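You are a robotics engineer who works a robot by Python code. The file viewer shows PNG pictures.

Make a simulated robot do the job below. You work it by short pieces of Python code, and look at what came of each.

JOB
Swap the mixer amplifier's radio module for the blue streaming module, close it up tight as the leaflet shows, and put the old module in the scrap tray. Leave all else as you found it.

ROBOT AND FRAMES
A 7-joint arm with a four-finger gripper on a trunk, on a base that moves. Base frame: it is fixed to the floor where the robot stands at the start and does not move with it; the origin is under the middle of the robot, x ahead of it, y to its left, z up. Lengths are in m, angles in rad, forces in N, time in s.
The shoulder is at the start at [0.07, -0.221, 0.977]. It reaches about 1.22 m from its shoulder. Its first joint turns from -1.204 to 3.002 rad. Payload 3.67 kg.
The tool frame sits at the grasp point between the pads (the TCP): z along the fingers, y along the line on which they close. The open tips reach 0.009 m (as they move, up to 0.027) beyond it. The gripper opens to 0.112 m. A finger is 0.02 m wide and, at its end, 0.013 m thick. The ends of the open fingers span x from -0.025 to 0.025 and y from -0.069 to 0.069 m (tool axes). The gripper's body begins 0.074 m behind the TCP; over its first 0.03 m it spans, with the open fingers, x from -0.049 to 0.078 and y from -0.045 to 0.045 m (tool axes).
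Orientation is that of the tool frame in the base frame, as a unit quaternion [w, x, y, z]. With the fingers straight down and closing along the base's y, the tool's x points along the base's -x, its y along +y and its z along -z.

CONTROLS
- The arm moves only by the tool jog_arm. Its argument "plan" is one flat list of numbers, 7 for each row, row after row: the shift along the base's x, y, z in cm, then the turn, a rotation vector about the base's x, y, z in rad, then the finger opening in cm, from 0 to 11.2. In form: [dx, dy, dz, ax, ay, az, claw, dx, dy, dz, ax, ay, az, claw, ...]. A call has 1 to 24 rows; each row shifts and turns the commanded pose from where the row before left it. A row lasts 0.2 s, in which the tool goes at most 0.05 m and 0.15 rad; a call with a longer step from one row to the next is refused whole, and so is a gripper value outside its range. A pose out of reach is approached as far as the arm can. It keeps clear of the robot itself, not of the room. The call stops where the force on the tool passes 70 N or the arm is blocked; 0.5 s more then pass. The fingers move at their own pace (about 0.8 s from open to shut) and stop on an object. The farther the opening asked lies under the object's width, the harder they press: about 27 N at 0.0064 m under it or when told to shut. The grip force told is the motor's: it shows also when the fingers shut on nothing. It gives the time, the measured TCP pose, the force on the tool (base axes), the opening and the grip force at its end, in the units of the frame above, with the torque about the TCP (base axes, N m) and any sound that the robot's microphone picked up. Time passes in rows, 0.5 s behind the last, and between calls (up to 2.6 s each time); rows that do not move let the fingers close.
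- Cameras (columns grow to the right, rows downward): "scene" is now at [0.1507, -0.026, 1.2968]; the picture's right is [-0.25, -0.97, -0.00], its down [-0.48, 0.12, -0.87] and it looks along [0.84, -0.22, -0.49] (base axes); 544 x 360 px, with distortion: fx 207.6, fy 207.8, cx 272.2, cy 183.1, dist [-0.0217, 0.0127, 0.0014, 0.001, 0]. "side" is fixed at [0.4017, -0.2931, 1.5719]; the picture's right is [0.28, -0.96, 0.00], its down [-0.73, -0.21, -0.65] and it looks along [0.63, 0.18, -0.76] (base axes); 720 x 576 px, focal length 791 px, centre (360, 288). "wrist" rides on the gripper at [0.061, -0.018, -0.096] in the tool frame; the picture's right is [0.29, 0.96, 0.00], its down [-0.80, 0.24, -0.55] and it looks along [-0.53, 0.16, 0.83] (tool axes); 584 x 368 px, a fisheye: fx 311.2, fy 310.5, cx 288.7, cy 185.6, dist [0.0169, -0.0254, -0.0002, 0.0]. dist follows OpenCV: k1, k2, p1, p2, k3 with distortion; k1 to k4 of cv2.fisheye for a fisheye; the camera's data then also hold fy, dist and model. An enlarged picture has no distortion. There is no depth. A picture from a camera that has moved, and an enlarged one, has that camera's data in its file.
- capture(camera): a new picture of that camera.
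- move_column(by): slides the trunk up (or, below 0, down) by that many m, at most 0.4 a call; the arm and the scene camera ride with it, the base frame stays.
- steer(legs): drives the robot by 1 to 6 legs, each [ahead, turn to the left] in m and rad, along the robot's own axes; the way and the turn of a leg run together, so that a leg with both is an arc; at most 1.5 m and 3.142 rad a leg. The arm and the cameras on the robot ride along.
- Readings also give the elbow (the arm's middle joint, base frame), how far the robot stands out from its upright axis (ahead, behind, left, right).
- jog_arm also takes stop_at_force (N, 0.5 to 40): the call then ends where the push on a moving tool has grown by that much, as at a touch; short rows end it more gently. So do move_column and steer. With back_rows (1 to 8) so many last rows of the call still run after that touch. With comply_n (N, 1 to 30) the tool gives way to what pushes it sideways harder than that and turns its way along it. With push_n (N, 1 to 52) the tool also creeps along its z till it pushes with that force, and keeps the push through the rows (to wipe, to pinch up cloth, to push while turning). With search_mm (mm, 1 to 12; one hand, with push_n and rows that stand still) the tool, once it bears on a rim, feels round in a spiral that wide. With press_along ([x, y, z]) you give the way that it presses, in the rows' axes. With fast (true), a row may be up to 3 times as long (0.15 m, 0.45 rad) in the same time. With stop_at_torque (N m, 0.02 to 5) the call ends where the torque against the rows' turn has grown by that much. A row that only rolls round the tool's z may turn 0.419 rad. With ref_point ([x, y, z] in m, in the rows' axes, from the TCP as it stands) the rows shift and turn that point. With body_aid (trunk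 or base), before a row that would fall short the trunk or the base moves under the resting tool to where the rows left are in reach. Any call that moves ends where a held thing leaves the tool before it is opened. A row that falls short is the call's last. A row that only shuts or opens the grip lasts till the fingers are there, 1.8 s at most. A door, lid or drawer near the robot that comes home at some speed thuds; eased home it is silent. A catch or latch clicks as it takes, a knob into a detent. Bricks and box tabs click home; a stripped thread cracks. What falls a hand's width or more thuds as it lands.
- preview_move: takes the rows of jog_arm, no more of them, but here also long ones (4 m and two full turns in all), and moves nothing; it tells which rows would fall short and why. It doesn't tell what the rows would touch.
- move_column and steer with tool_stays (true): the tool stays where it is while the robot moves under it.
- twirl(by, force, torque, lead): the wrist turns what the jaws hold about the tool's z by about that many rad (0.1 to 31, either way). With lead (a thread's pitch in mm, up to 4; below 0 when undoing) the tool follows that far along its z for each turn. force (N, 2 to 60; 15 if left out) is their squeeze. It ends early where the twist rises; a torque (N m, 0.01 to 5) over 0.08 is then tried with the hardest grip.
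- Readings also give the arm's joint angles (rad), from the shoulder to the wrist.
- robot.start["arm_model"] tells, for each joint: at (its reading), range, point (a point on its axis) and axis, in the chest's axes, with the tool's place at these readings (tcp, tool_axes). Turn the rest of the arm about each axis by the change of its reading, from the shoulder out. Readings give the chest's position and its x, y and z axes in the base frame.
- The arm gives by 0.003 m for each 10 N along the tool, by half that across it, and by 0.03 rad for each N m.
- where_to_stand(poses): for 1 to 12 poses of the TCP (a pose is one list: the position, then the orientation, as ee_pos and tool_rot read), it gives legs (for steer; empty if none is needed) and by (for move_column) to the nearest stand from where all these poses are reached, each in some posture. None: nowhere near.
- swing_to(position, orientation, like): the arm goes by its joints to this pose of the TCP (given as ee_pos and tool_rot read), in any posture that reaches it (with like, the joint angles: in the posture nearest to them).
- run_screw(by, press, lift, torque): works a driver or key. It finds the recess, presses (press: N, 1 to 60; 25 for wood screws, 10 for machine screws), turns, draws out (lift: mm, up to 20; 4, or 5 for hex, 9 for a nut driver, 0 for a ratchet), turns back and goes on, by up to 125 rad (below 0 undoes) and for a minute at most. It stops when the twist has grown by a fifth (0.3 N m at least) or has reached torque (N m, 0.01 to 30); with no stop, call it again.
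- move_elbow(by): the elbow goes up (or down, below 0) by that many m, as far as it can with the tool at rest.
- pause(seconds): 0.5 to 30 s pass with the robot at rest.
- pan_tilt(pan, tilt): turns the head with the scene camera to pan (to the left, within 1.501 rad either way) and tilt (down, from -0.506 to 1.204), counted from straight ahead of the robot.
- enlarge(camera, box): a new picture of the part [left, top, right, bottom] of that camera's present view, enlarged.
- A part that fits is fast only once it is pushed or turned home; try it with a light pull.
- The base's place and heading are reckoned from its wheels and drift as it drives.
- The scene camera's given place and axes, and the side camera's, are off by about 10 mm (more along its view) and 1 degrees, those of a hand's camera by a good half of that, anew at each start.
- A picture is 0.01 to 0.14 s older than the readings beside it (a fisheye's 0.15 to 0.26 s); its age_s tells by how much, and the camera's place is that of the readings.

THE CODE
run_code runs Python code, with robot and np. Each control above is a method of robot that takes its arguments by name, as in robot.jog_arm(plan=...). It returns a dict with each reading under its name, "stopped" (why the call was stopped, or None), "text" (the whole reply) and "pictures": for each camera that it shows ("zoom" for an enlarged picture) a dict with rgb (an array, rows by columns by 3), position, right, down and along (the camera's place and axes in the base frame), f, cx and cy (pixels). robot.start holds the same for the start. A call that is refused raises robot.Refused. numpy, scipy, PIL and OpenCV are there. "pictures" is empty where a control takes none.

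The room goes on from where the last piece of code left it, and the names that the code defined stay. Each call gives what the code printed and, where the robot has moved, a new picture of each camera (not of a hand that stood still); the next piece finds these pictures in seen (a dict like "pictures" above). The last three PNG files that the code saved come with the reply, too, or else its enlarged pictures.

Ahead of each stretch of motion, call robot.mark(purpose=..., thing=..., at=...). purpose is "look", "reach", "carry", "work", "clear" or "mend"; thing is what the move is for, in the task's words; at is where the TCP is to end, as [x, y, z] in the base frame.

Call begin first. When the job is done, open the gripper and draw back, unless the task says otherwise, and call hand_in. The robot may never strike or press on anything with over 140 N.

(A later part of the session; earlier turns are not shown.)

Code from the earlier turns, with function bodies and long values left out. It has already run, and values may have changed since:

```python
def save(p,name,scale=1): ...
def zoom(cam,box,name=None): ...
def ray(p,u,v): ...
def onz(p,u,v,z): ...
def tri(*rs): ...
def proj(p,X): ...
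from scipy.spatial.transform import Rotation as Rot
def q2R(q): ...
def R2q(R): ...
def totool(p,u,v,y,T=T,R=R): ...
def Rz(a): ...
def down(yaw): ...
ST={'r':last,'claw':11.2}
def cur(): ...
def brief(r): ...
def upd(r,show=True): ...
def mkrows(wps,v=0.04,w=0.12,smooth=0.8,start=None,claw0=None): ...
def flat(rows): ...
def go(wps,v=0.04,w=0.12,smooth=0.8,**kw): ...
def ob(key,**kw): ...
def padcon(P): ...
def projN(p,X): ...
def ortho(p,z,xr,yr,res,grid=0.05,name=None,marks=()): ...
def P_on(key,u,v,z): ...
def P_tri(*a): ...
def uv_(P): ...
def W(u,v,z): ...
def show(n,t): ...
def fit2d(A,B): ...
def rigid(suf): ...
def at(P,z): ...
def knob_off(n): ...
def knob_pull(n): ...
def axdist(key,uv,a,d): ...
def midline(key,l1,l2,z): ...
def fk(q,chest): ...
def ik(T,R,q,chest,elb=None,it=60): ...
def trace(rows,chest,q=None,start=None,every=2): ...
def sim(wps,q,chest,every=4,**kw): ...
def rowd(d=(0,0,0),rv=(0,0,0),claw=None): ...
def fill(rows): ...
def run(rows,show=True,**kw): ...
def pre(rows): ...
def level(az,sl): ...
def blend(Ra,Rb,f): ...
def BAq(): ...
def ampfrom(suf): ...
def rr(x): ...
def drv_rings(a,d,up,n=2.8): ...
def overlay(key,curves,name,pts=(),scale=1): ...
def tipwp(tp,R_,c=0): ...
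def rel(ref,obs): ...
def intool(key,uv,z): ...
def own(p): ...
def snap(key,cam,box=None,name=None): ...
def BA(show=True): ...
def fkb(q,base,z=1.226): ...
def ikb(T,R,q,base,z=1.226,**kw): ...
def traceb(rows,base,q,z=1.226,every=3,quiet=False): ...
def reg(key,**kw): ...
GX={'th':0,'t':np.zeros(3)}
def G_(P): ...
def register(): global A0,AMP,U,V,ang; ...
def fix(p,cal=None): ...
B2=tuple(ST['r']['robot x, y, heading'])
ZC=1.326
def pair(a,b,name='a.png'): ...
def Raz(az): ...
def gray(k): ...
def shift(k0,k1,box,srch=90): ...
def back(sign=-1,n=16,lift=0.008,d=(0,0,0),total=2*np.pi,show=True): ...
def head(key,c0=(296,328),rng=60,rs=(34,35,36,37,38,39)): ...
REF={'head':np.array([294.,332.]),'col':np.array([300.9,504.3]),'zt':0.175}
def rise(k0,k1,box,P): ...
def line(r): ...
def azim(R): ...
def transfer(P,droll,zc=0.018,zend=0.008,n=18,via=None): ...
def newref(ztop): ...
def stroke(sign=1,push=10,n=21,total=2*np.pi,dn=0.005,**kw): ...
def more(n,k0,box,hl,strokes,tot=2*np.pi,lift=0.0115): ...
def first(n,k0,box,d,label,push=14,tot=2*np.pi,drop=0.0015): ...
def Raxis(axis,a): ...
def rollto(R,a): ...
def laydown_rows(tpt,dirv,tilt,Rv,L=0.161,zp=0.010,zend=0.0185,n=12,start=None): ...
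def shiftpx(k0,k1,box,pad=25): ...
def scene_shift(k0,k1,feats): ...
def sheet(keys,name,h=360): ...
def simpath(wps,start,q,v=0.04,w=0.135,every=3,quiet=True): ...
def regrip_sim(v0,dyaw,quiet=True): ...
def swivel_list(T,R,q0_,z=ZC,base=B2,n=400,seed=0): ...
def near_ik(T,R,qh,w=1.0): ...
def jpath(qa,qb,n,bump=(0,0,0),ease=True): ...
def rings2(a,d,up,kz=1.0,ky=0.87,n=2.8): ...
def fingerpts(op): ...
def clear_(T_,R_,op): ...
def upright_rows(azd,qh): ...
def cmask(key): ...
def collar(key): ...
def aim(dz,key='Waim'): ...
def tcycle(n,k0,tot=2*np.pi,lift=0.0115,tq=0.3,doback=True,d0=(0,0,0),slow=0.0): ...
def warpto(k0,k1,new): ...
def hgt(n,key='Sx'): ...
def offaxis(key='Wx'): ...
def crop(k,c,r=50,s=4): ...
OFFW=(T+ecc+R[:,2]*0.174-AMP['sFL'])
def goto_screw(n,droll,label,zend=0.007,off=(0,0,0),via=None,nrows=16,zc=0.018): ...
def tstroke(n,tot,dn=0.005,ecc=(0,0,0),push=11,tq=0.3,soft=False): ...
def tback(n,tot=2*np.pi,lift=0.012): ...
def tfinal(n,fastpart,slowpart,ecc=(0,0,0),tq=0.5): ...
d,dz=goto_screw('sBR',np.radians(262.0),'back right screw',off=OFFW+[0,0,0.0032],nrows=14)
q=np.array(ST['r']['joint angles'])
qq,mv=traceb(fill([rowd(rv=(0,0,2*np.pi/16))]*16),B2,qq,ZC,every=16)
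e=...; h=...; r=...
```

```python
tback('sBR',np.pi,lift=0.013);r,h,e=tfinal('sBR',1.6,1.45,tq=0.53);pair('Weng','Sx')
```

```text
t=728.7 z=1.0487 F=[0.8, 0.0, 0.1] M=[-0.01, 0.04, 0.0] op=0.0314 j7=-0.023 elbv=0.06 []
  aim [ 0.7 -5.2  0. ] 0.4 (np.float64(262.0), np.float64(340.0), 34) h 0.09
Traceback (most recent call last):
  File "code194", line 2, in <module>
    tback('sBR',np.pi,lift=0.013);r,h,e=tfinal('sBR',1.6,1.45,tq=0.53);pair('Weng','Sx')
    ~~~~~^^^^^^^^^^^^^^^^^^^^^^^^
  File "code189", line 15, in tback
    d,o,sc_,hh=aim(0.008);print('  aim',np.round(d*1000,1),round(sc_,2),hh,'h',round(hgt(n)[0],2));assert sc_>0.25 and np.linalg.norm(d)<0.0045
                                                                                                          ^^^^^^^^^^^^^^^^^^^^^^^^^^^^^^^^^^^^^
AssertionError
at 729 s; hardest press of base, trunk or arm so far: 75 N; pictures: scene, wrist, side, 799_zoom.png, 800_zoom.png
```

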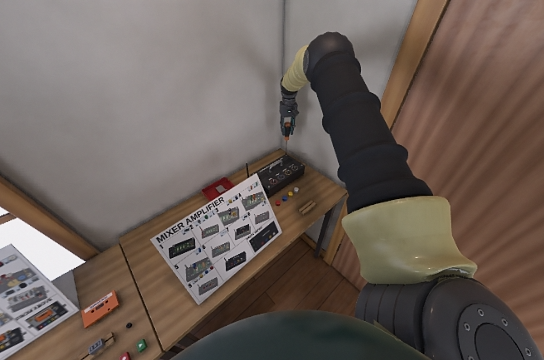

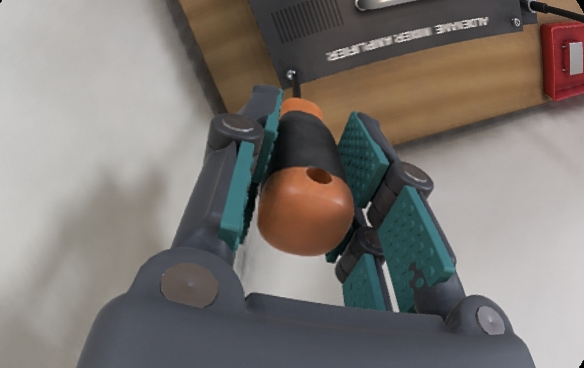

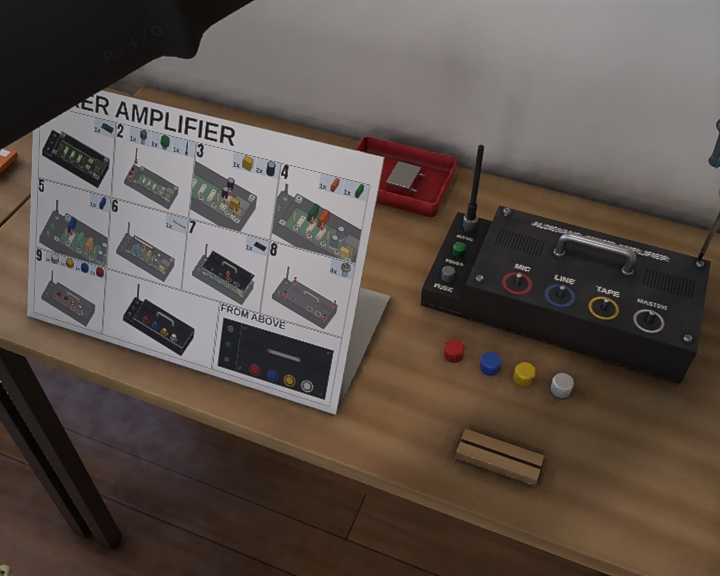

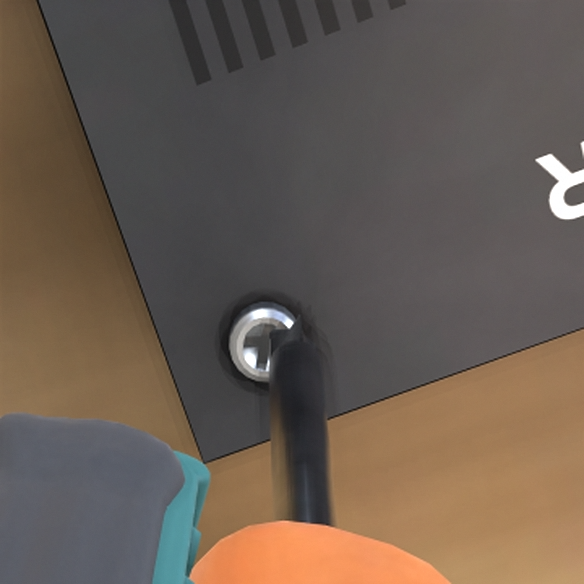

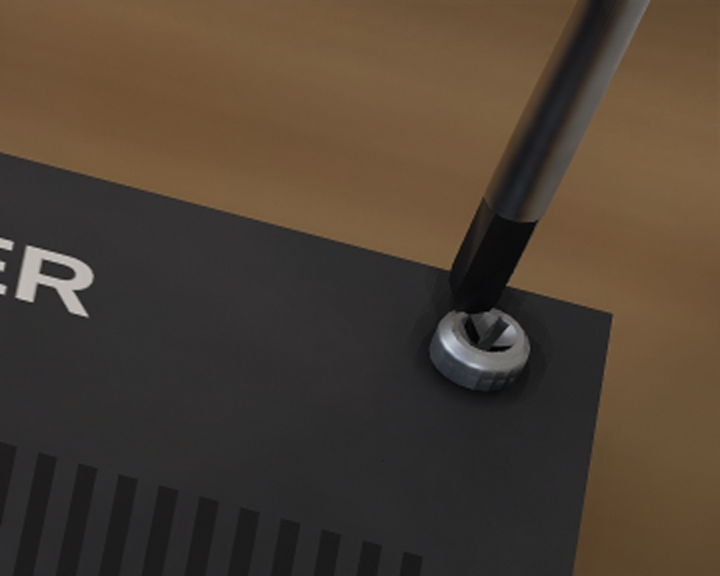

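```python
d,o,sc_,hh=aim(0.007);run([rowd(d*0.85)],show=False)
d,o,sc_,hh=aim(0.007);print(d,sc_,hh);assert np.linalg.norm(d)<0.0022 and sc_>0.25
if np.linalg.norm(d)>0.0013: run([rowd(d*0.8)],show=False)
r,h,e=tfinal('sBR',1.6,1.45,tq=0.53);pair('Weng','Sx')
```

```text
[ 0.0003 -0.0004  0.    ] 0.5 (np.float64(296.0), np.float64(323.0), 35)
t=736.5 z=1.042 F=[0.2, 0.3, 1.3] M=[0.06, 0.01, 0.06] op=0.0314 j7=2.471 elbv=0.13 ['stopped in row 21: the torque grew by the amount asked; the commanded pose is now the measured one']
  height -0.21 (0.6, 1.4, 0.95) az -16.7 turned 157 ecc [-1.6  1.8  0. ] 0.5
at 736 s; hardest press of base, trunk or arm so far: 75 N; pictures: scene, wrist, side, a.png
```

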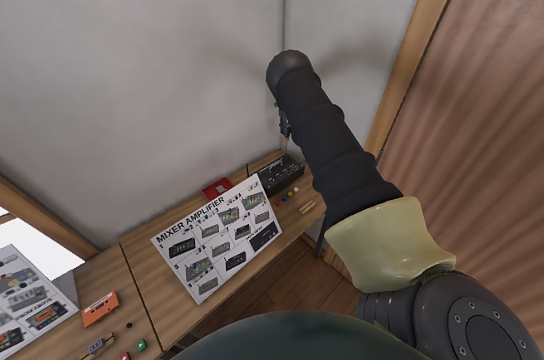

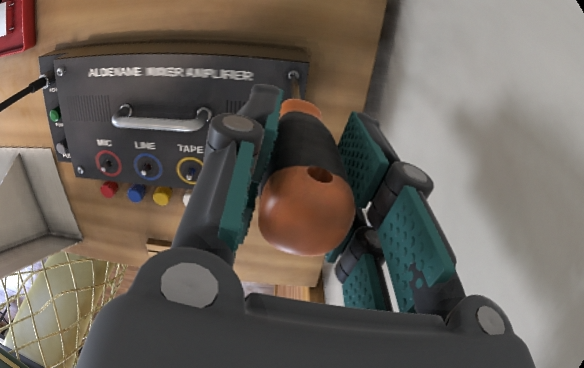

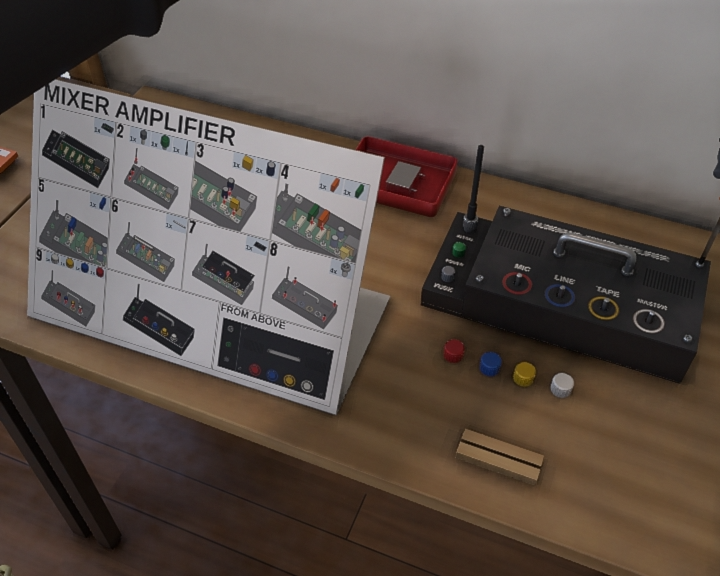

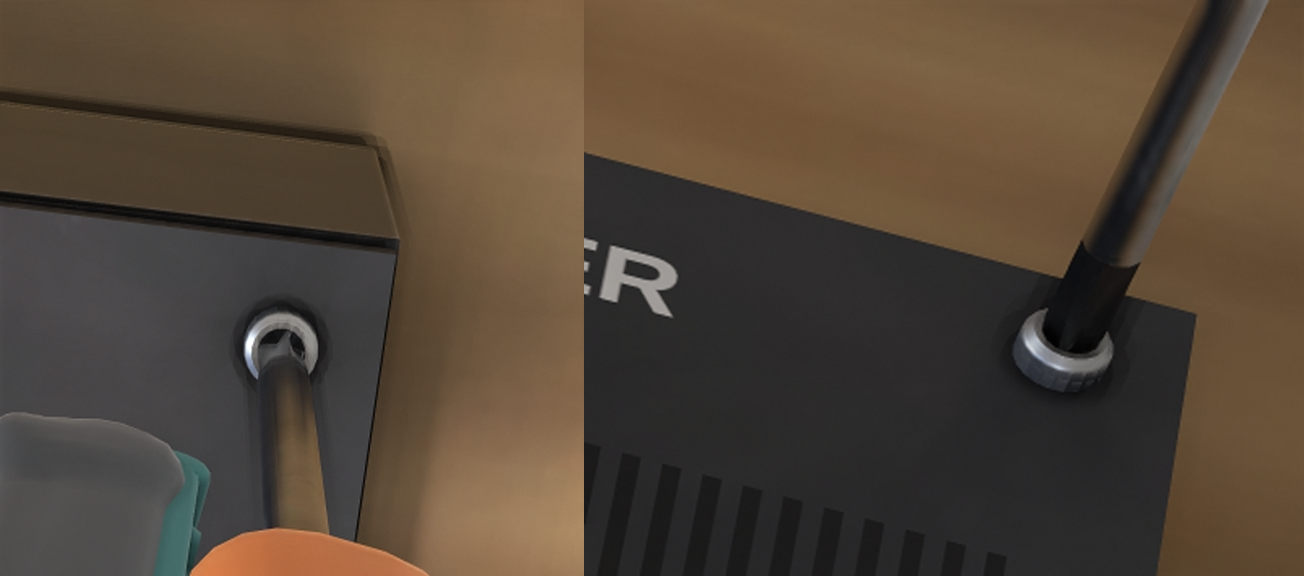

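```python
REF['zt']=0.1725
d,dz=goto_screw('sBL',np.radians(262.0+16.7),'back left screw',off=OFFW+[0,0,0.0032],nrows=15)
print(hgt('sBL'));pair('Waim','Sx');print(hgt('sBR','SBRt'));pair('SBR0','SBRt','b.png')
q=np.array(ST['r']['joint angles'])
qq,mv=traceb(fill([rowd(rv=(0,0,-5.0/16))]*16),B2,q,ZC,every=16)
qq,mv=traceb(fill([rowd(rv=(0,0,2*np.pi/16))]*16),B2,qq,ZC,every=16)
```

```text
end q [ 2.14  0.52  0.32  1.36 -0.7  -0.93 -1.49] min elbow v 0.052
t=740.7 z=1.0521 F=[-0.8, 0.1, -0.4] M=[-0.01, 0.0, -0.02] op=0.0314 j7=-1.491 elbv=0.05 [] -98.02712117566922
dz 0.0062161883761802095 aim [-0.0007 -0.001   0.    ] 0.43620947003364563 (np.float64(290.0), np.float64(329.0), 34)
(np.float64(3.220584679754452), (4.4, -21.6, 0.94))
(np.float64(-0.06018470730930426), (-0.2, 0.4, 0.99))
1 [ 2.15  0.48  0.26  1.36 -0.63 -0.9  -1.22] elb uvz [-0.26  0.07  1.55] wr [0.13 0.05 1.27] [] 0.0
16 [ 2.03 -0.16 -0.63  1.37  0.79 -0.95  2.59] elb uvz [-0.15  0.35  1.53] wr [0.13 0.06 1.27] [] 0.0
1 [ 2.06 -0.12 -0.56  1.37  0.7  -0.91  2.25] elb uvz [-0.16  0.33  1.54] wr [0.13 0.06 1.27] [] 0.0
16 [ 2.07  0.64  0.54  1.37 -0.96 -1.03 -2.64] elb uvz [-0.29  0.01  1.5 ] wr [0.13 0.06 1.27] [] 0.0
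at 741 s; hardest press of base, trunk or arm so far: 75 N; pictures: scene, wrist, side, a.png, b.png
```

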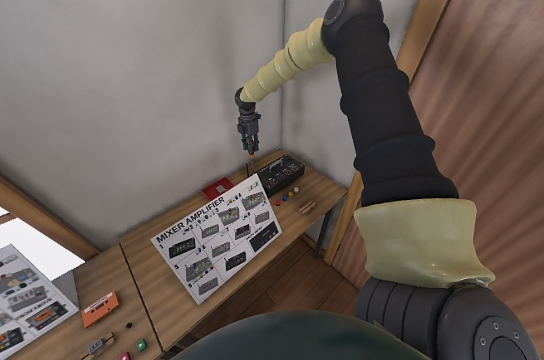

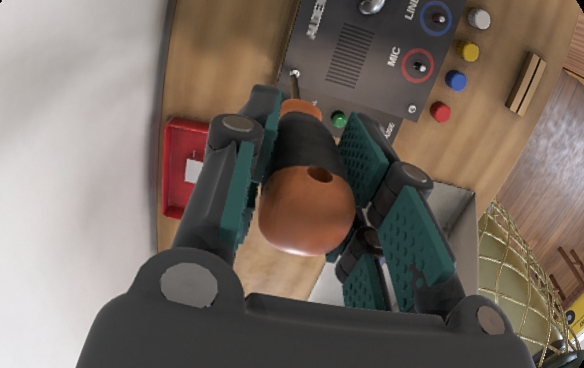

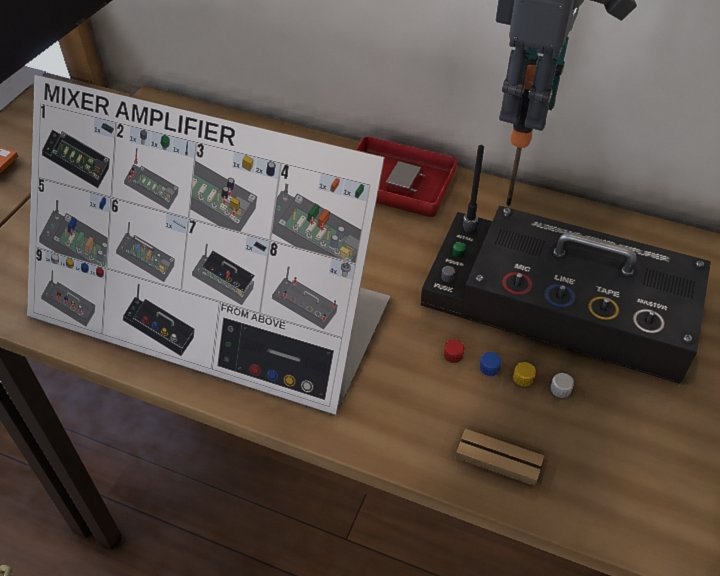

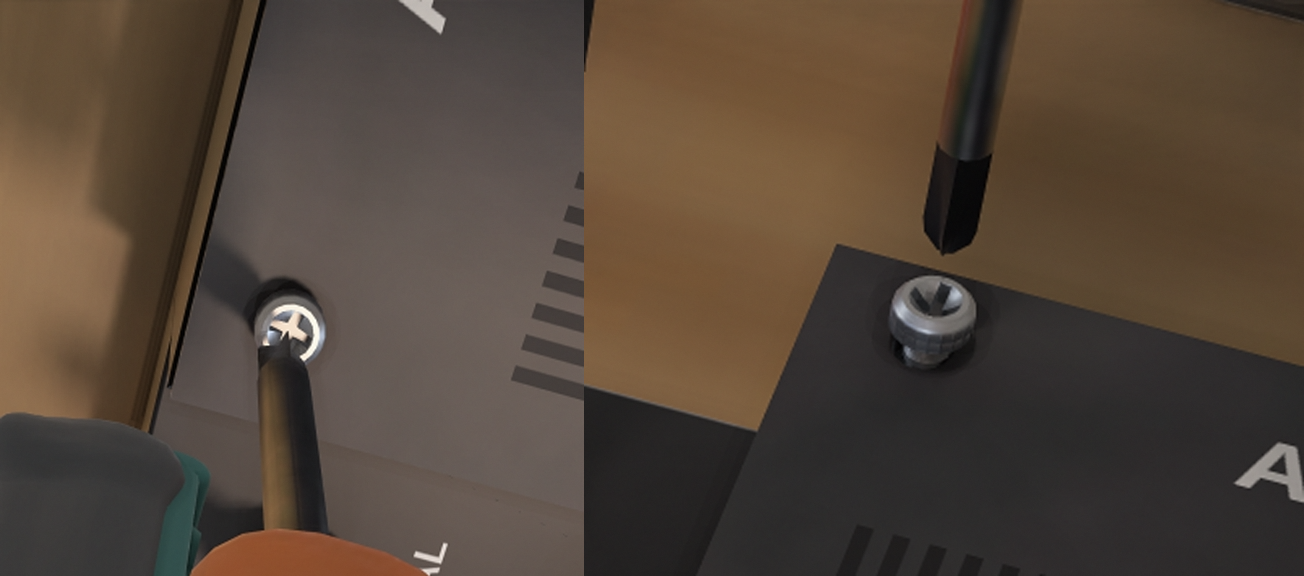

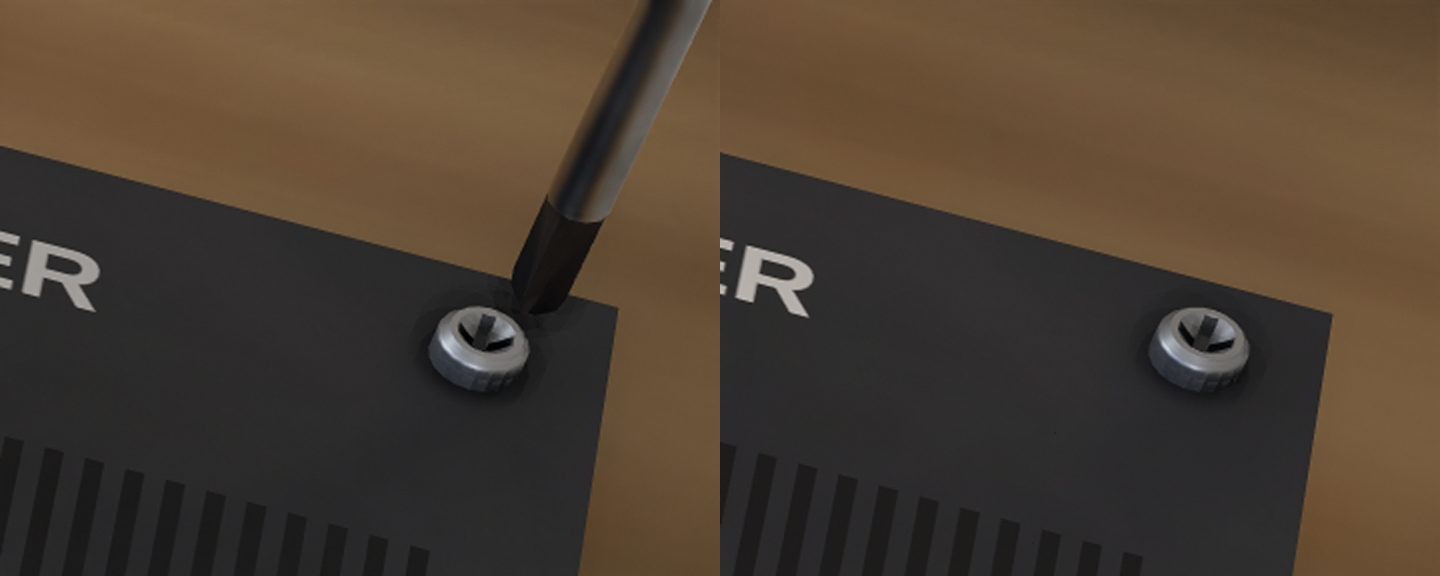

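```python
robot.mark(purpose='work',thing='back left screw',at=list(cur()[0]-[0,0,0.01]))
run([rowd(d*0.9)],show=False)
o=intool('Waim',REF['head']+[2,3],REF['zt'])-[0,0.0005,0];e=cur()[1]@np.array([o[0],o[1],0]);e[2]=0;print(e)
r,h,e=tstroke('sBL',np.radians(285),dn=0.007,soft=True,ecc=e)
if h<2.7 and not r['stopped']:
    for i in range(3):
        tback('sBL');r,h2,e=tstroke('sBL',2*np.pi,ecc=e)
        if r['stopped'] or h-h2<0.35: break
        h=h2
pair('Weng','Sx')
```

```text
[0.0016 0.0015 0.    ]
t=746.5 z=1.0438 F=[-0.6, -0.1, 8.2] M=[0.02, 0.17, 0.0] op=0.0314 j7=2.566 elbv=0.35 []
  height 2.45 (3.8, -16.4, 0.92) az -23.1 ecc [-0.6  2.5  0. ] 0.46
t=751.0 z=1.0502 F=[-0.6, -0.9, -1.0] M=[0.03, -0.01, -0.03] op=0.0314 j7=-2.672 elbv=0.01 []
  aim [ 0.5 -0.1  0. ] 0.46 (np.float64(277.0), np.float64(325.0), 34) h 2.59
t=756.9 z=1.0421 F=[1.4, -0.1, 6.6] M=[-0.19, -0.09, -0.04] op=0.0314 j7=2.541 elbv=0.36 []
  height 1.67 (3.2, -11.2, 0.95) az -23.0 ecc [-0.6  2.1  0. ] 0.47
t=761.0 z=1.05 F=[-0.5, -0.8, -1.6] M=[-0.04, -0.03, -0.02] op=0.0314 j7=-2.686 elbv=0.01 []
  aim [ 1.5 -1.5  0. ] 0.47 (np.float64(288.0), np.float64(315.0), 34) h 1.76
t=767.4 z=1.0411 F=[-0.8, -1.4, 9.0] M=[-0.24, 0.01, 0.01] op=0.0314 j7=2.529 elbv=0.36 []
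  height 0.83 (2.4, -5.6, 0.96) az -22.8 ecc [-1.   2.3  0. ] 0.47
t=771.5 z=1.0475 F=[-1.1, 0.3, -0.6] M=[-0.03, -0.01, 0.0] op=0.0314 j7=-2.686 elbv=0.01 []
  aim [ 0.3 -1.3  0. ] 0.47 (np.float64(287.0), np.float64(328.0), 34) h 0.98
t=778.0 z=1.0407 F=[0.7, -0.2, 9.1] M=[-0.12, -0.05, 0.0] op=0.0314 j7=2.529 elbv=0.36 []
  height 0.06 (1.2, -0.4, 0.97) az -22.8 ecc [-1.1  2.1  0. ] 0.47
at 778 s; hardest press of base, trunk or arm so far: 75 N; pictures: scene, wrist, side, a.png
```

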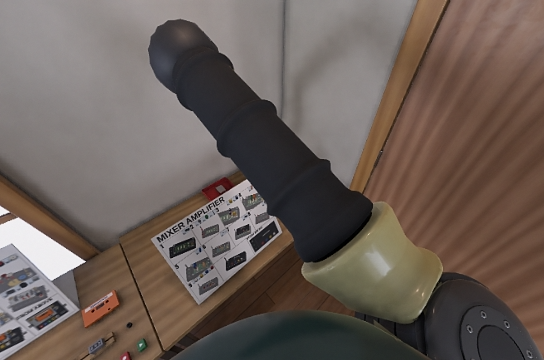

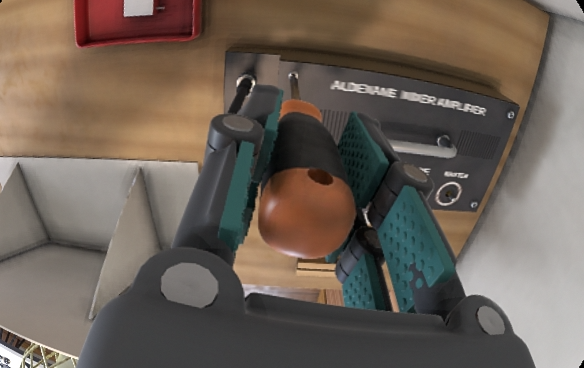

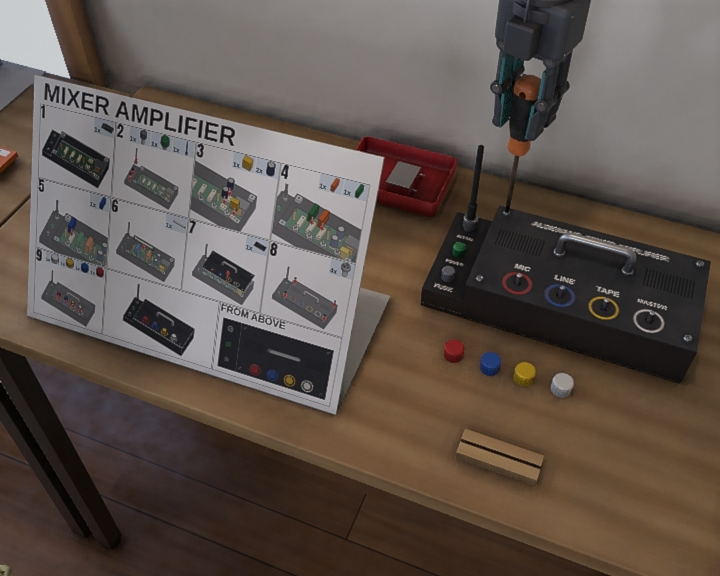

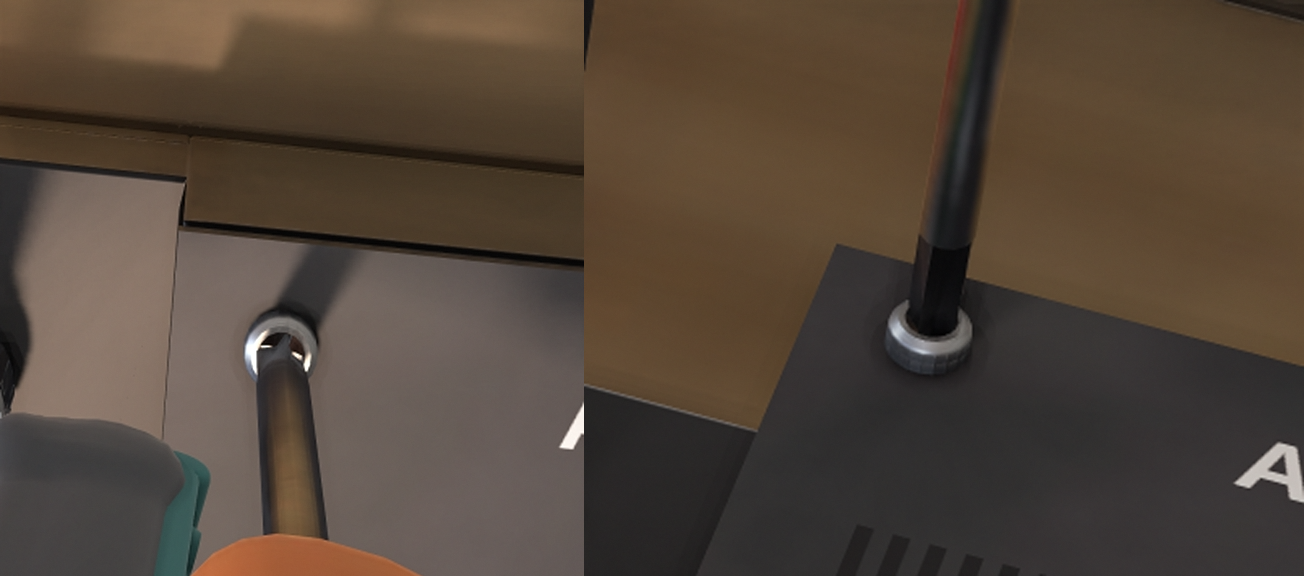

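```python
r=back(sign=1,show=False,total=np.pi,lift=0.013,n=8,d=(-0.0014,0.0015,0));print(line(r))
d,o,sc_,hh=aim(0.008);print(d,sc_,hh);assert sc_>0.25 and np.linalg.norm(d)<0.007
if np.linalg.norm(d)>0.0012:
    run([rowd(d*0.9)],show=False);d,o,sc_,hh=aim(0.008);print(d,sc_,hh);assert np.linalg.norm(d)<0.0018
o=intool('Waim',REF['head']+[2,3],REF['zt'])-[0,0.0005,0];e=cur()[1]@np.array([o[0],o[1],0]);e[2]=0
r,h,e=tfinal('sBL',1.9,1.45,tq=0.53,ecc=e*0.6);pair('Weng','Sx')
```

```text
t=780.5 z=1.0484 F=[-0.2, 0.1, -1.2] M=[0.01, -0.01, -0.02] op=0.0314 j7=-0.059 elbv=0.18 []
[ 0.0005 -0.0013  0.    ] 0.5 (np.float64(274.0), np.float64(330.0), 35)
[ 0.0005 -0.0016  0.    ] 0.5 (np.float64(272.0), np.float64(330.0), 35)
t=787.4 z=1.0394 F=[-0.5, -0.6, 1.8] M=[0.05, 0.1, 0.03] op=0.0314 j7=2.206 elbv=0.34 ['stopped in row 19: the torque grew by the amount asked; the commanded pose is now the measured one']
  height -0.12 (0.6, 0.8, 0.96) az -1.8 turned 159 ecc [-1.8  1.9  0. ] 0.46
at 787 s; hardest press of base, trunk or arm so far: 75 N; pictures: scene, wrist, side, a.png
```

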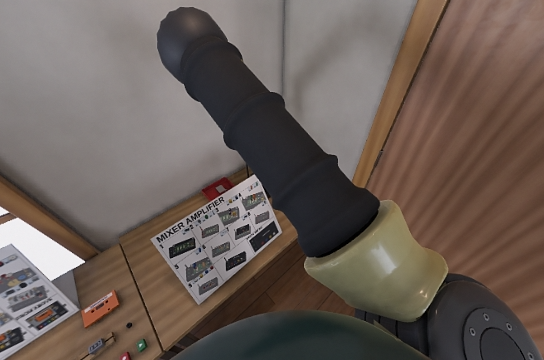

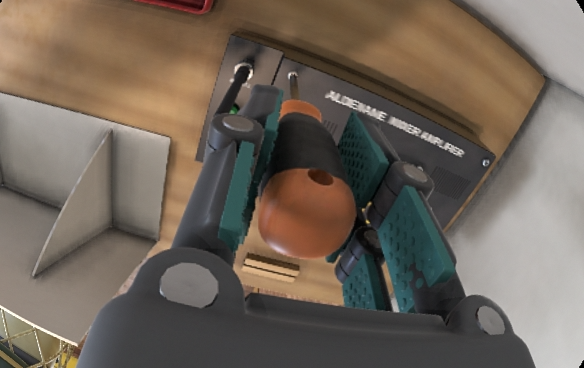

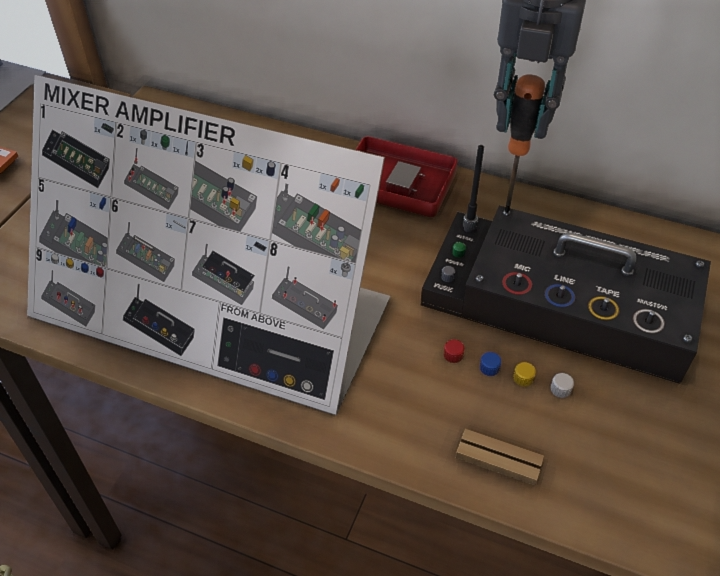

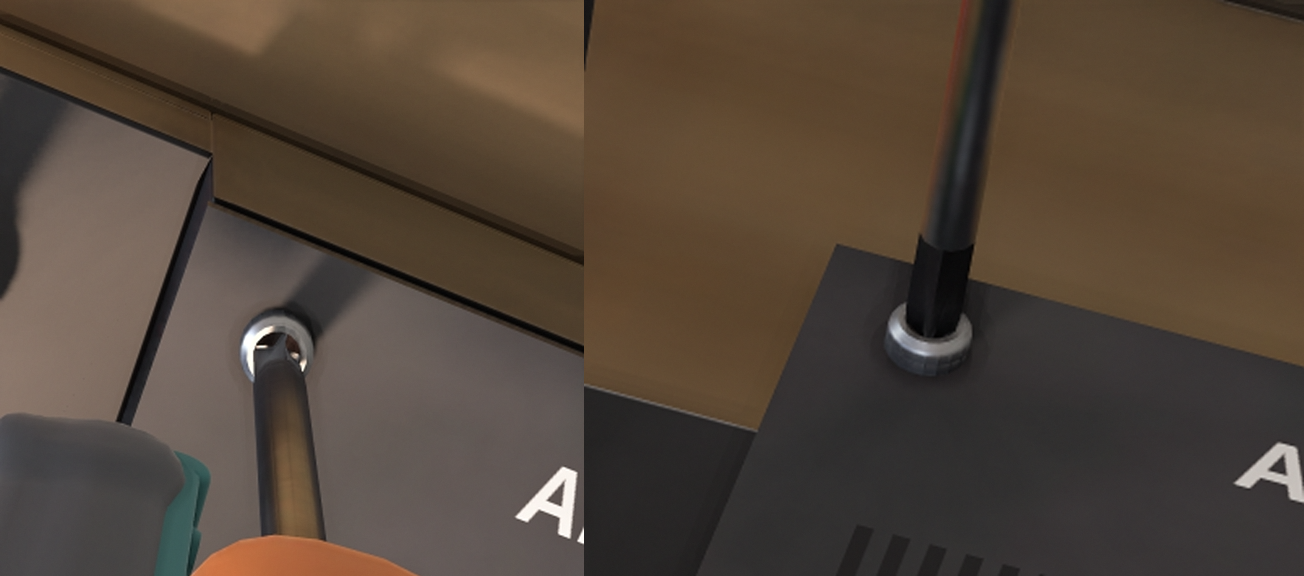

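```python
Hb=G_(np.array([1.114,0.154,0.8]));Ht=G_(np.array([1.27,0.023,0.8]));yawH=-0.702+GX['th'];dirv=np.array([np.cos(yawH),np.sin(yawH),0]);print(uv_(Hb),uv_(Ht),np.degrees(yawH))
tpt=at(Ht,0.8005);TIP=np.array([-0.002,-0.001,0.173])
Rv=Raz(np.degrees(yawH));side=np.cross([0,0,1],dirv);tilt=np.radians(30);Rt=Raxis(side,-tilt)@Rv;print(Rt[:,2],Rt[:,0])
T,R=cur();q=np.array(ST['r']['joint angles']);t0=T+R@TIP
def carry_rows(droll):
    fr=[0,0.12,0.38,0.7,0.95,1.0];tl=[0,0,0,0.3,0.85,1.0]
    tips=[t0+[0,0,0.025],W(0.16,0.065,0.905),W(0.19,0.15,0.905),W(0.198,0.27,0.89),at(tpt,0.855),at(tpt,0.815)]
    wps=[]
    prev=0
    for f,t_,tp_ in zip(fr,tl,tips):
        wps.append((f,t_,tp_))
    fine=np.linspace(0,5,26);out=[]
    for x in fine:
        f=np.interp(x,range(6),fr);t_=np.interp(x,range(6),tl);tp_=np.array([np.interp(x,range(6),[p_[k] for p_ in tips]) for k in range(3)])
        out.append(tipwp(tp_,Raxis(side,-tilt*t_)@Rz(droll*f)@R))
    return mkrows(out,v=0.04,w=0.135 if abs(droll)<2 else 0.36)
ld,Pl=laydown_rows(tpt,dirv,tilt,Rv,L=0.161,zp=0.011,zend=0.0175)
for droll in (yawH-np.radians(azim(R)),yawH-np.radians(azim(R))+2*np.pi):
    rows=carry_rows(droll);print('droll',droll,len(rows));qq,mv=traceb(fill(rows),B2,q,ZC,every=6);qq,mv=traceb(fill(ld),B2,qq,ZC,every=4)
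```

```text
[0.0275 0.4665 0.8009] [0.1972 0.3538 0.8009] -40.719326544913855
[ 0.379  -0.3262 -0.866 ] [ 0.6564 -0.565   0.5   ]
droll -0.678704571379625 13
1 [ 2.04 -0.15 -0.61  1.35  0.76 -0.94  2.22] elb uvz [-0.15  0.35  1.53] wr [0.14 0.06 1.28] [] 0.0
7 [ 2.07 -0.47 -0.61  1.44  0.94 -0.88  2.77] elb uvz [-0.18  0.51  1.53] wr [0.16 0.27 1.29] [2] 0.0
13 [ 2.11 -0.8  -0.38  1.74  1.41 -0.26  2.86] elb uvz [-0.25  0.67  1.49] wr [0.04 0.47 1.16] [2] 0.0
1 [ 2.11 -0.81 -0.39  1.74  1.37 -0.32  2.9 ] elb uvz [-0.25  0.67  1.49] wr [0.04 0.47 1.16] [2] 0.0
5 [ 2.07 -0.79 -0.4   1.72  1.27 -0.49  2.98] elb uvz [-0.24  0.66  1.48] wr [0.04 0.46 1.14] [2] 0.0
9 [ 1.98 -0.73 -0.42  1.64  1.18 -0.65  3.04] elb uvz [-0.21  0.64  1.45] wr [0.06 0.45 1.1 ] [2, 7] 0.0
12 [ 1.91 -0.7  -0.42  1.59  1.16 -0.68  3.06] elb uvz [-0.2   0.62  1.43] wr [0.07 0.45 1.07] [2, 7] 0.0
droll 5.604480735799961 18
1 [ 2.04 -0.15 -0.61  1.36  0.76 -0.93  2.22] elb uvz [-0.15  0.34  1.53] wr [0.13 0.06 1.27] [] 0.0
7 [ 2.15 -0.   -0.19  1.29  0.23 -0.87  0.58] elb uvz [-0.18  0.29  1.58] wr [0.18 0.15 1.3 ] [] 0.0
13 [ 2.22  0.01  0.18  1.54 -0.48 -0.57 -0.8 ] elb uvz [-0.2   0.29  1.61] wr [0.13 0.33 1.27] [] 0.0
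18 [ 2.2  -0.47 -0.02  1.74 -1.09 -0.14 -1.19] elb uvz [-0.21  0.53  1.57] wr [0.04 0.47 1.16] [2] 0.0
1 [ 2.19 -0.4   0.05  1.74 -1.1  -0.19 -1.25] elb uvz [-0.2   0.5   1.58] wr [0.04 0.47 1.16] [] 0.0
5 [ 2.12 -0.16  0.25  1.72 -1.04 -0.37 -1.46] elb uvz [-0.17  0.38  1.56] wr [0.04 0.46 1.14] [] 0.0
9 [ 1.99  0.01  0.4   1.64 -0.95 -0.52 -1.67] elb uvz [-0.15  0.29  1.51] wr [0.06 0.45 1.1 ] [] 0.0
12 [ 1.91  0.05  0.43  1.59 -0.93 -0.56 -1.74] elb uvz [-0.14  0.27  1.47] wr [0.07 0.45 1.07] [] 0.0
at 787 s; hardest press of base, trunk or arm so far: 75 N; pictures: none, as the robot has not moved
```

```python
droll=yawH-np.radians(azim(R))+2*np.pi
def carry_rows(droll):
    fr=[0,0.16,0.48,0.82,0.98,1.0];tl=[0,0,0,0.15,0.75,1.0]
    tips=[t0+[0,0,0.03],W(0.16,0.065,0.905),W(0.19,0.15,0.905),W(0.198,0.27,0.89),at(tpt,0.855),at(tpt,0.818)]
    out=[]
    for x in np.linspace(0,5,26):
        f=np.interp(x,range(6),fr);t_=np.interp(x,range(6),tl);tp_=np.array([np.interp(x,range(6),[p_[k] for p_ in tips]) for k in range(3)])
        out.append(tipwp(tp_,Raxis(side,-tilt*t_)@Rz(droll*f)@R))
    return out
wp=carry_rows(droll)
rows=[rowd([0,0,0.006]),rowd([0,0,0.012])]+mkrows(wp,v=0.035,w=0.33,start=(T+[0,0,0.018],R))
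print(len(rows));qq,mv=traceb(fill(rows),B2,q,ZC,every=3)
T_,R_=T.copy(),R.copy()
for rw in rows:
    T_=T_+np.array(rw[:3])/100;R_=Rot.from_rotvec(rw[3:6]).as_matrix()@R_;print(np.round(uv_(T_),3),np.round(uv_(T_+R_@TIP),3),round(np.linalg.norm(rw[3:6]),2))
pre(rows)
```

```text
23
1 [ 2.04 -0.15 -0.6   1.37  0.77 -0.92  2.21] elb uvz [-0.15  0.34  1.53] wr [0.13 0.06 1.27] [] 0.0
4 [ 2.08 -0.12 -0.55  1.34  0.67 -0.93  1.91] elb uvz [-0.16  0.33  1.55] wr [0.14 0.06 1.29] [] 0.0
7 [ 2.12 -0.03 -0.36  1.29  0.42 -0.89  1.13] elb uvz [-0.18  0.29  1.57] wr [0.16 0.09 1.3 ] [] 0.0
10 [ 2.15  0.05 -0.15  1.28  0.15 -0.87  0.39] elb uvz [-0.19  0.26  1.58] wr [0.18 0.13 1.3 ] [] 0.0
13 [ 2.16  0.11  0.05  1.31 -0.14 -0.84 -0.33] elb uvz [-0.2   0.24  1.58] wr [0.19 0.19 1.3 ] [] 0.0
16 [ 2.16  0.15  0.24  1.37 -0.44 -0.81 -1.01] elb uvz [-0.2   0.22  1.58] wr [0.18 0.26 1.29] [] 0.0
19 [ 2.19  0.06  0.29  1.55 -0.75 -0.6  -1.4 ] elb uvz [-0.2   0.27  1.6 ] wr [0.13 0.36 1.26] [] 0.0
22 [ 2.22 -0.34  0.08  1.73 -1.07 -0.24 -1.29] elb uvz [-0.2   0.47  1.59] wr [0.05 0.46 1.18] [] 0.0
23 [ 2.2  -0.46 -0.01  1.74 -1.1  -0.14 -1.19] elb uvz [-0.21  0.53  1.57] wr [0.04 0.47 1.16] [2] 0.0
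[0.129 0.055 1.045] [0.128 0.054 0.872] 0.0
[0.129 0.055 1.057] [0.128 0.054 0.884] 0.0
[0.133 0.057 1.064] [0.132 0.055 0.891] 0.05
[0.142 0.061 1.072] [0.141 0.059 0.899] 0.32
[0.152 0.066 1.076] [0.152 0.064 0.903] 0.32
[0.16  0.075 1.077] [0.161 0.072 0.904] 0.32
[0.166 0.088 1.078] [0.167 0.086 0.905] 0.32
[0.171 0.102 1.078] [0.173 0.101 0.905] 0.32
[0.176 0.117 1.078] [0.178 0.116 0.905] 0.32
[0.181 0.132 1.078] [0.183 0.132 0.905] 0.32
[0.186 0.148 1.077] [0.188 0.148 0.904] 0.32
[0.187 0.166 1.076] [0.191 0.166 0.903] 0.32
[0.188 0.187 1.073] [0.192 0.186 0.9  ] 0.32
[0.188 0.208 1.071] [0.194 0.206 0.898] 0.32
[0.188 0.229 1.068] [0.195 0.227 0.895] 0.32
[0.188 0.251 1.065] [0.196 0.247 0.893] 0.32
[0.185 0.275 1.061] [0.195 0.269 0.888] 0.32
[0.177 0.302 1.053] [0.197 0.289 0.881] 0.26
[0.167 0.332 1.041] [0.198 0.31  0.873] 0.25
[0.155 0.36  1.028] [0.197 0.331 0.863] 0.24
[0.144 0.384 1.01 ] [0.197 0.347 0.849] 0.24
[0.133 0.398 0.984] [0.197 0.353 0.829] 0.12
[0.127 0.402 0.969] [0.197 0.354 0.818] 0.06
every row is in reach
at 787 s; hardest press of base, trunk or arm so far: 75 N; pictures: scene, wrist, side
```

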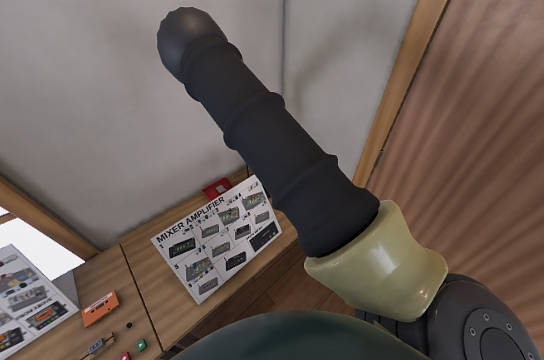

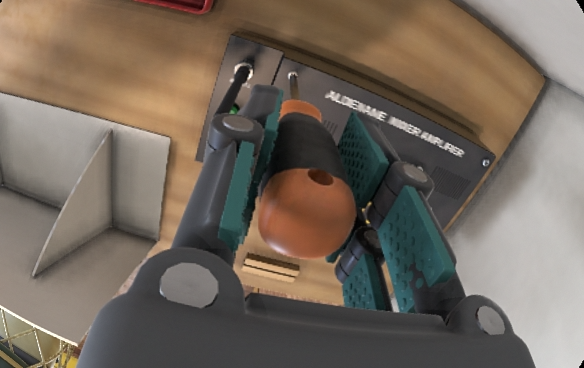

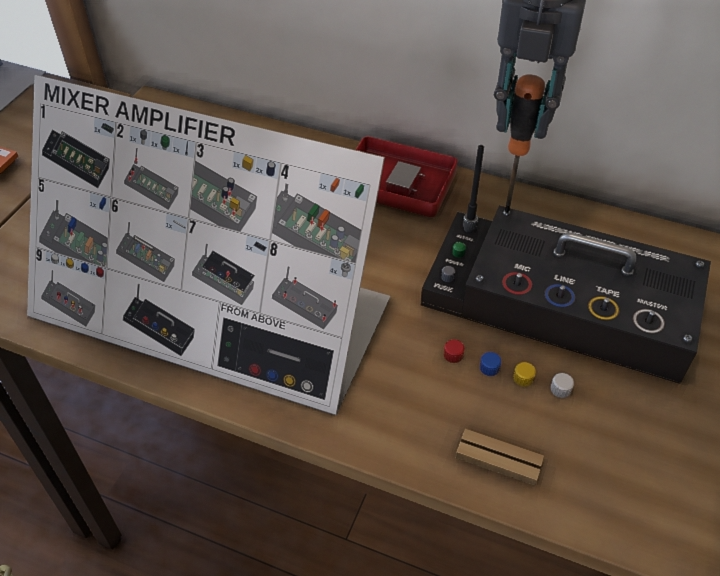

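```python
robot.mark(purpose='carry',thing='screwdriver',at=list(Pl[-1]))
r=run(rows+[rowd()],fast=True)
print(hgt('sBL','SBLt'));pair('SBL0','SBLt','b.png')
if not r['stopped']:
    r=run([rowd([0,0,-0.006]),rowd([0,0,-0.004])]+[rowd([0,0,-0.002])]*7,stop_at_force=1.5)
    T,R=cur();print(uv_(T+R@TIP))
snap('WH0','wrist',[200,20,420,260],'a.png')
```

```text
clock=793.4 | ee_pos=[1.193, 0.0684, 0.9695] | tool_rot=[0.098, 0.904, -0.34, 0.242] | wrist_force=[-1.1, 0.5, -1.1] | torque=[0.03, 0.01, 0.02] | opening=0.0314 | grasp_force=25.6 | joint angles=[2.128, -0.058, 0.354, 1.745, -1.674, -0.585, -0.955] | elbow=[0.8854, 0.0337, 1.5746] | stopped=None
   >> ["joints allow a turn about the tool's z of: [4.189, -1.92]", 'hardest press of base, trunk or arm so far: 75 N', 'stops so far: 2']
(np.float64(-0.05964045703248985), (0.4, 0.4, 0.99))
clock=795.5 | ee_pos=[1.1923, 0.0668, 0.9495] | tool_rot=[0.097, 0.904, -0.339, 0.243] | wrist_force=[-0.3, -0.2, -1.1] | torque=[0.05, -0.04, -0.01] | opening=0.0314 | grasp_force=25.1 | joint angles=[2.098, -0.073, 0.34, 1.731, -1.705, -0.574, -0.915] | elbow=[0.8936, 0.0397, 1.5588] | stopped=stopped in row 8: the force on the tool changed by as much as was asked; the commanded pose now lies on the row's line, as far along as the tool got
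   >> ["joints allow a turn about the tool's z of: [4.189, -2.094]", 'hardest press of base, trunk or arm so far: 75 N', 'stops so far: 2', "stopped in row 8: the force on the tool changed by as much as was asked; the commanded pose now lies on the row's line, as far along as the tool got"]
[0.1967 0.3523 0.7992]
at 796 s; hardest press of base, trunk or arm so far: 75 N; pictures: scene, wrist, side, b.png, a.png
```

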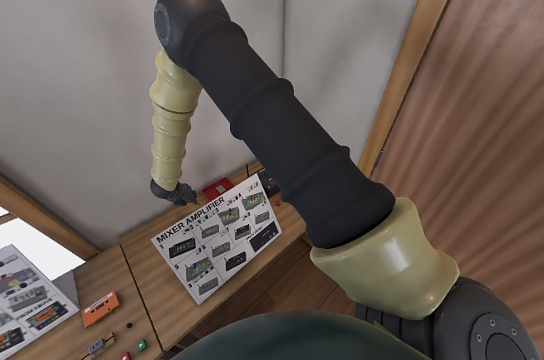

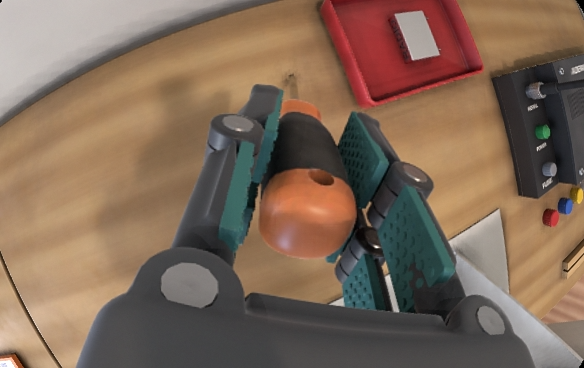

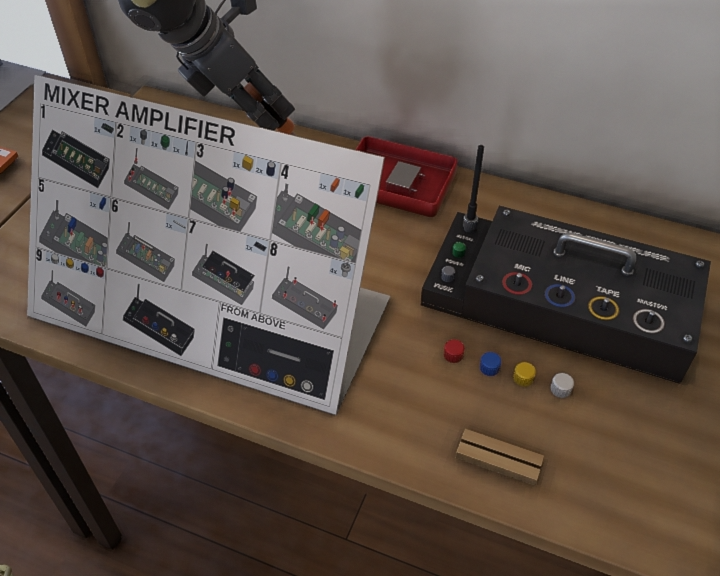

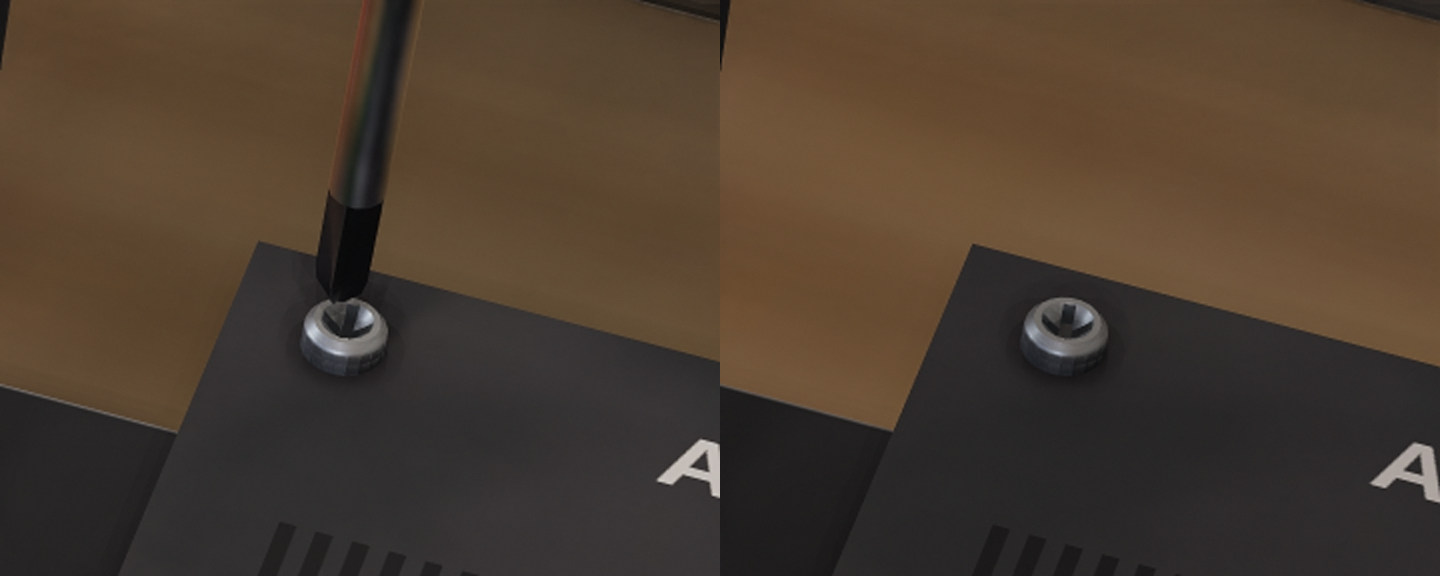

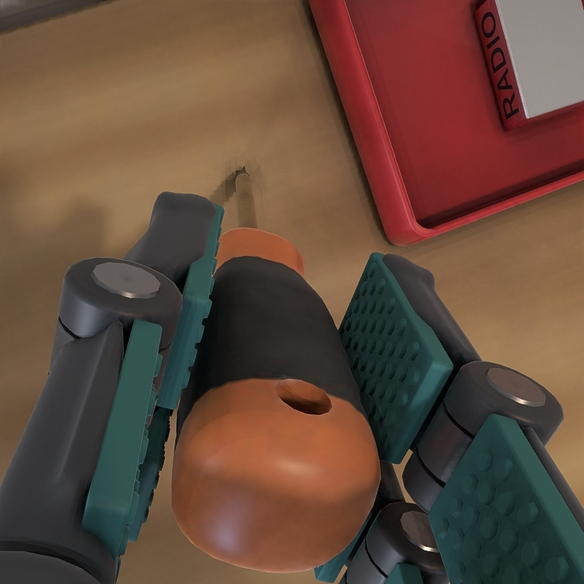

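```python
r=run(ld[:9],stop_at_force=14)
snap('WH1','wrist',None,'a.png')
T,R=cur();print(uv_(T),R[:,2])
```

```text
clock=800.4 | ee_pos=[1.1431, 0.1105, 0.8663] | tool_rot=[0.022, 0.937, -0.348, 0.035] | wrist_force=[0.5, 0.2, 0.0] | torque=[-0.07, -0.14, 0.0] | opening=0.0314 | grasp_force=24.6 | joint angles=[1.899, 0.129, 0.539, 1.628, -1.223, -0.648, -1.518] | elbow=[0.8994, -0.0653, 1.4649] | stopped=None
   >> ["joints allow a turn about the tool's z of: [5.76, -1.396]", 'hardest press of base, trunk or arm so far: 75 N', 'stops so far: 2']
[0.0723 0.4386 0.8663] [ 0.0502 -0.0655 -0.9966]
at 800 s; hardest press of base, trunk or arm so far: 75 N; pictures: scene, wrist, side, a.png
```

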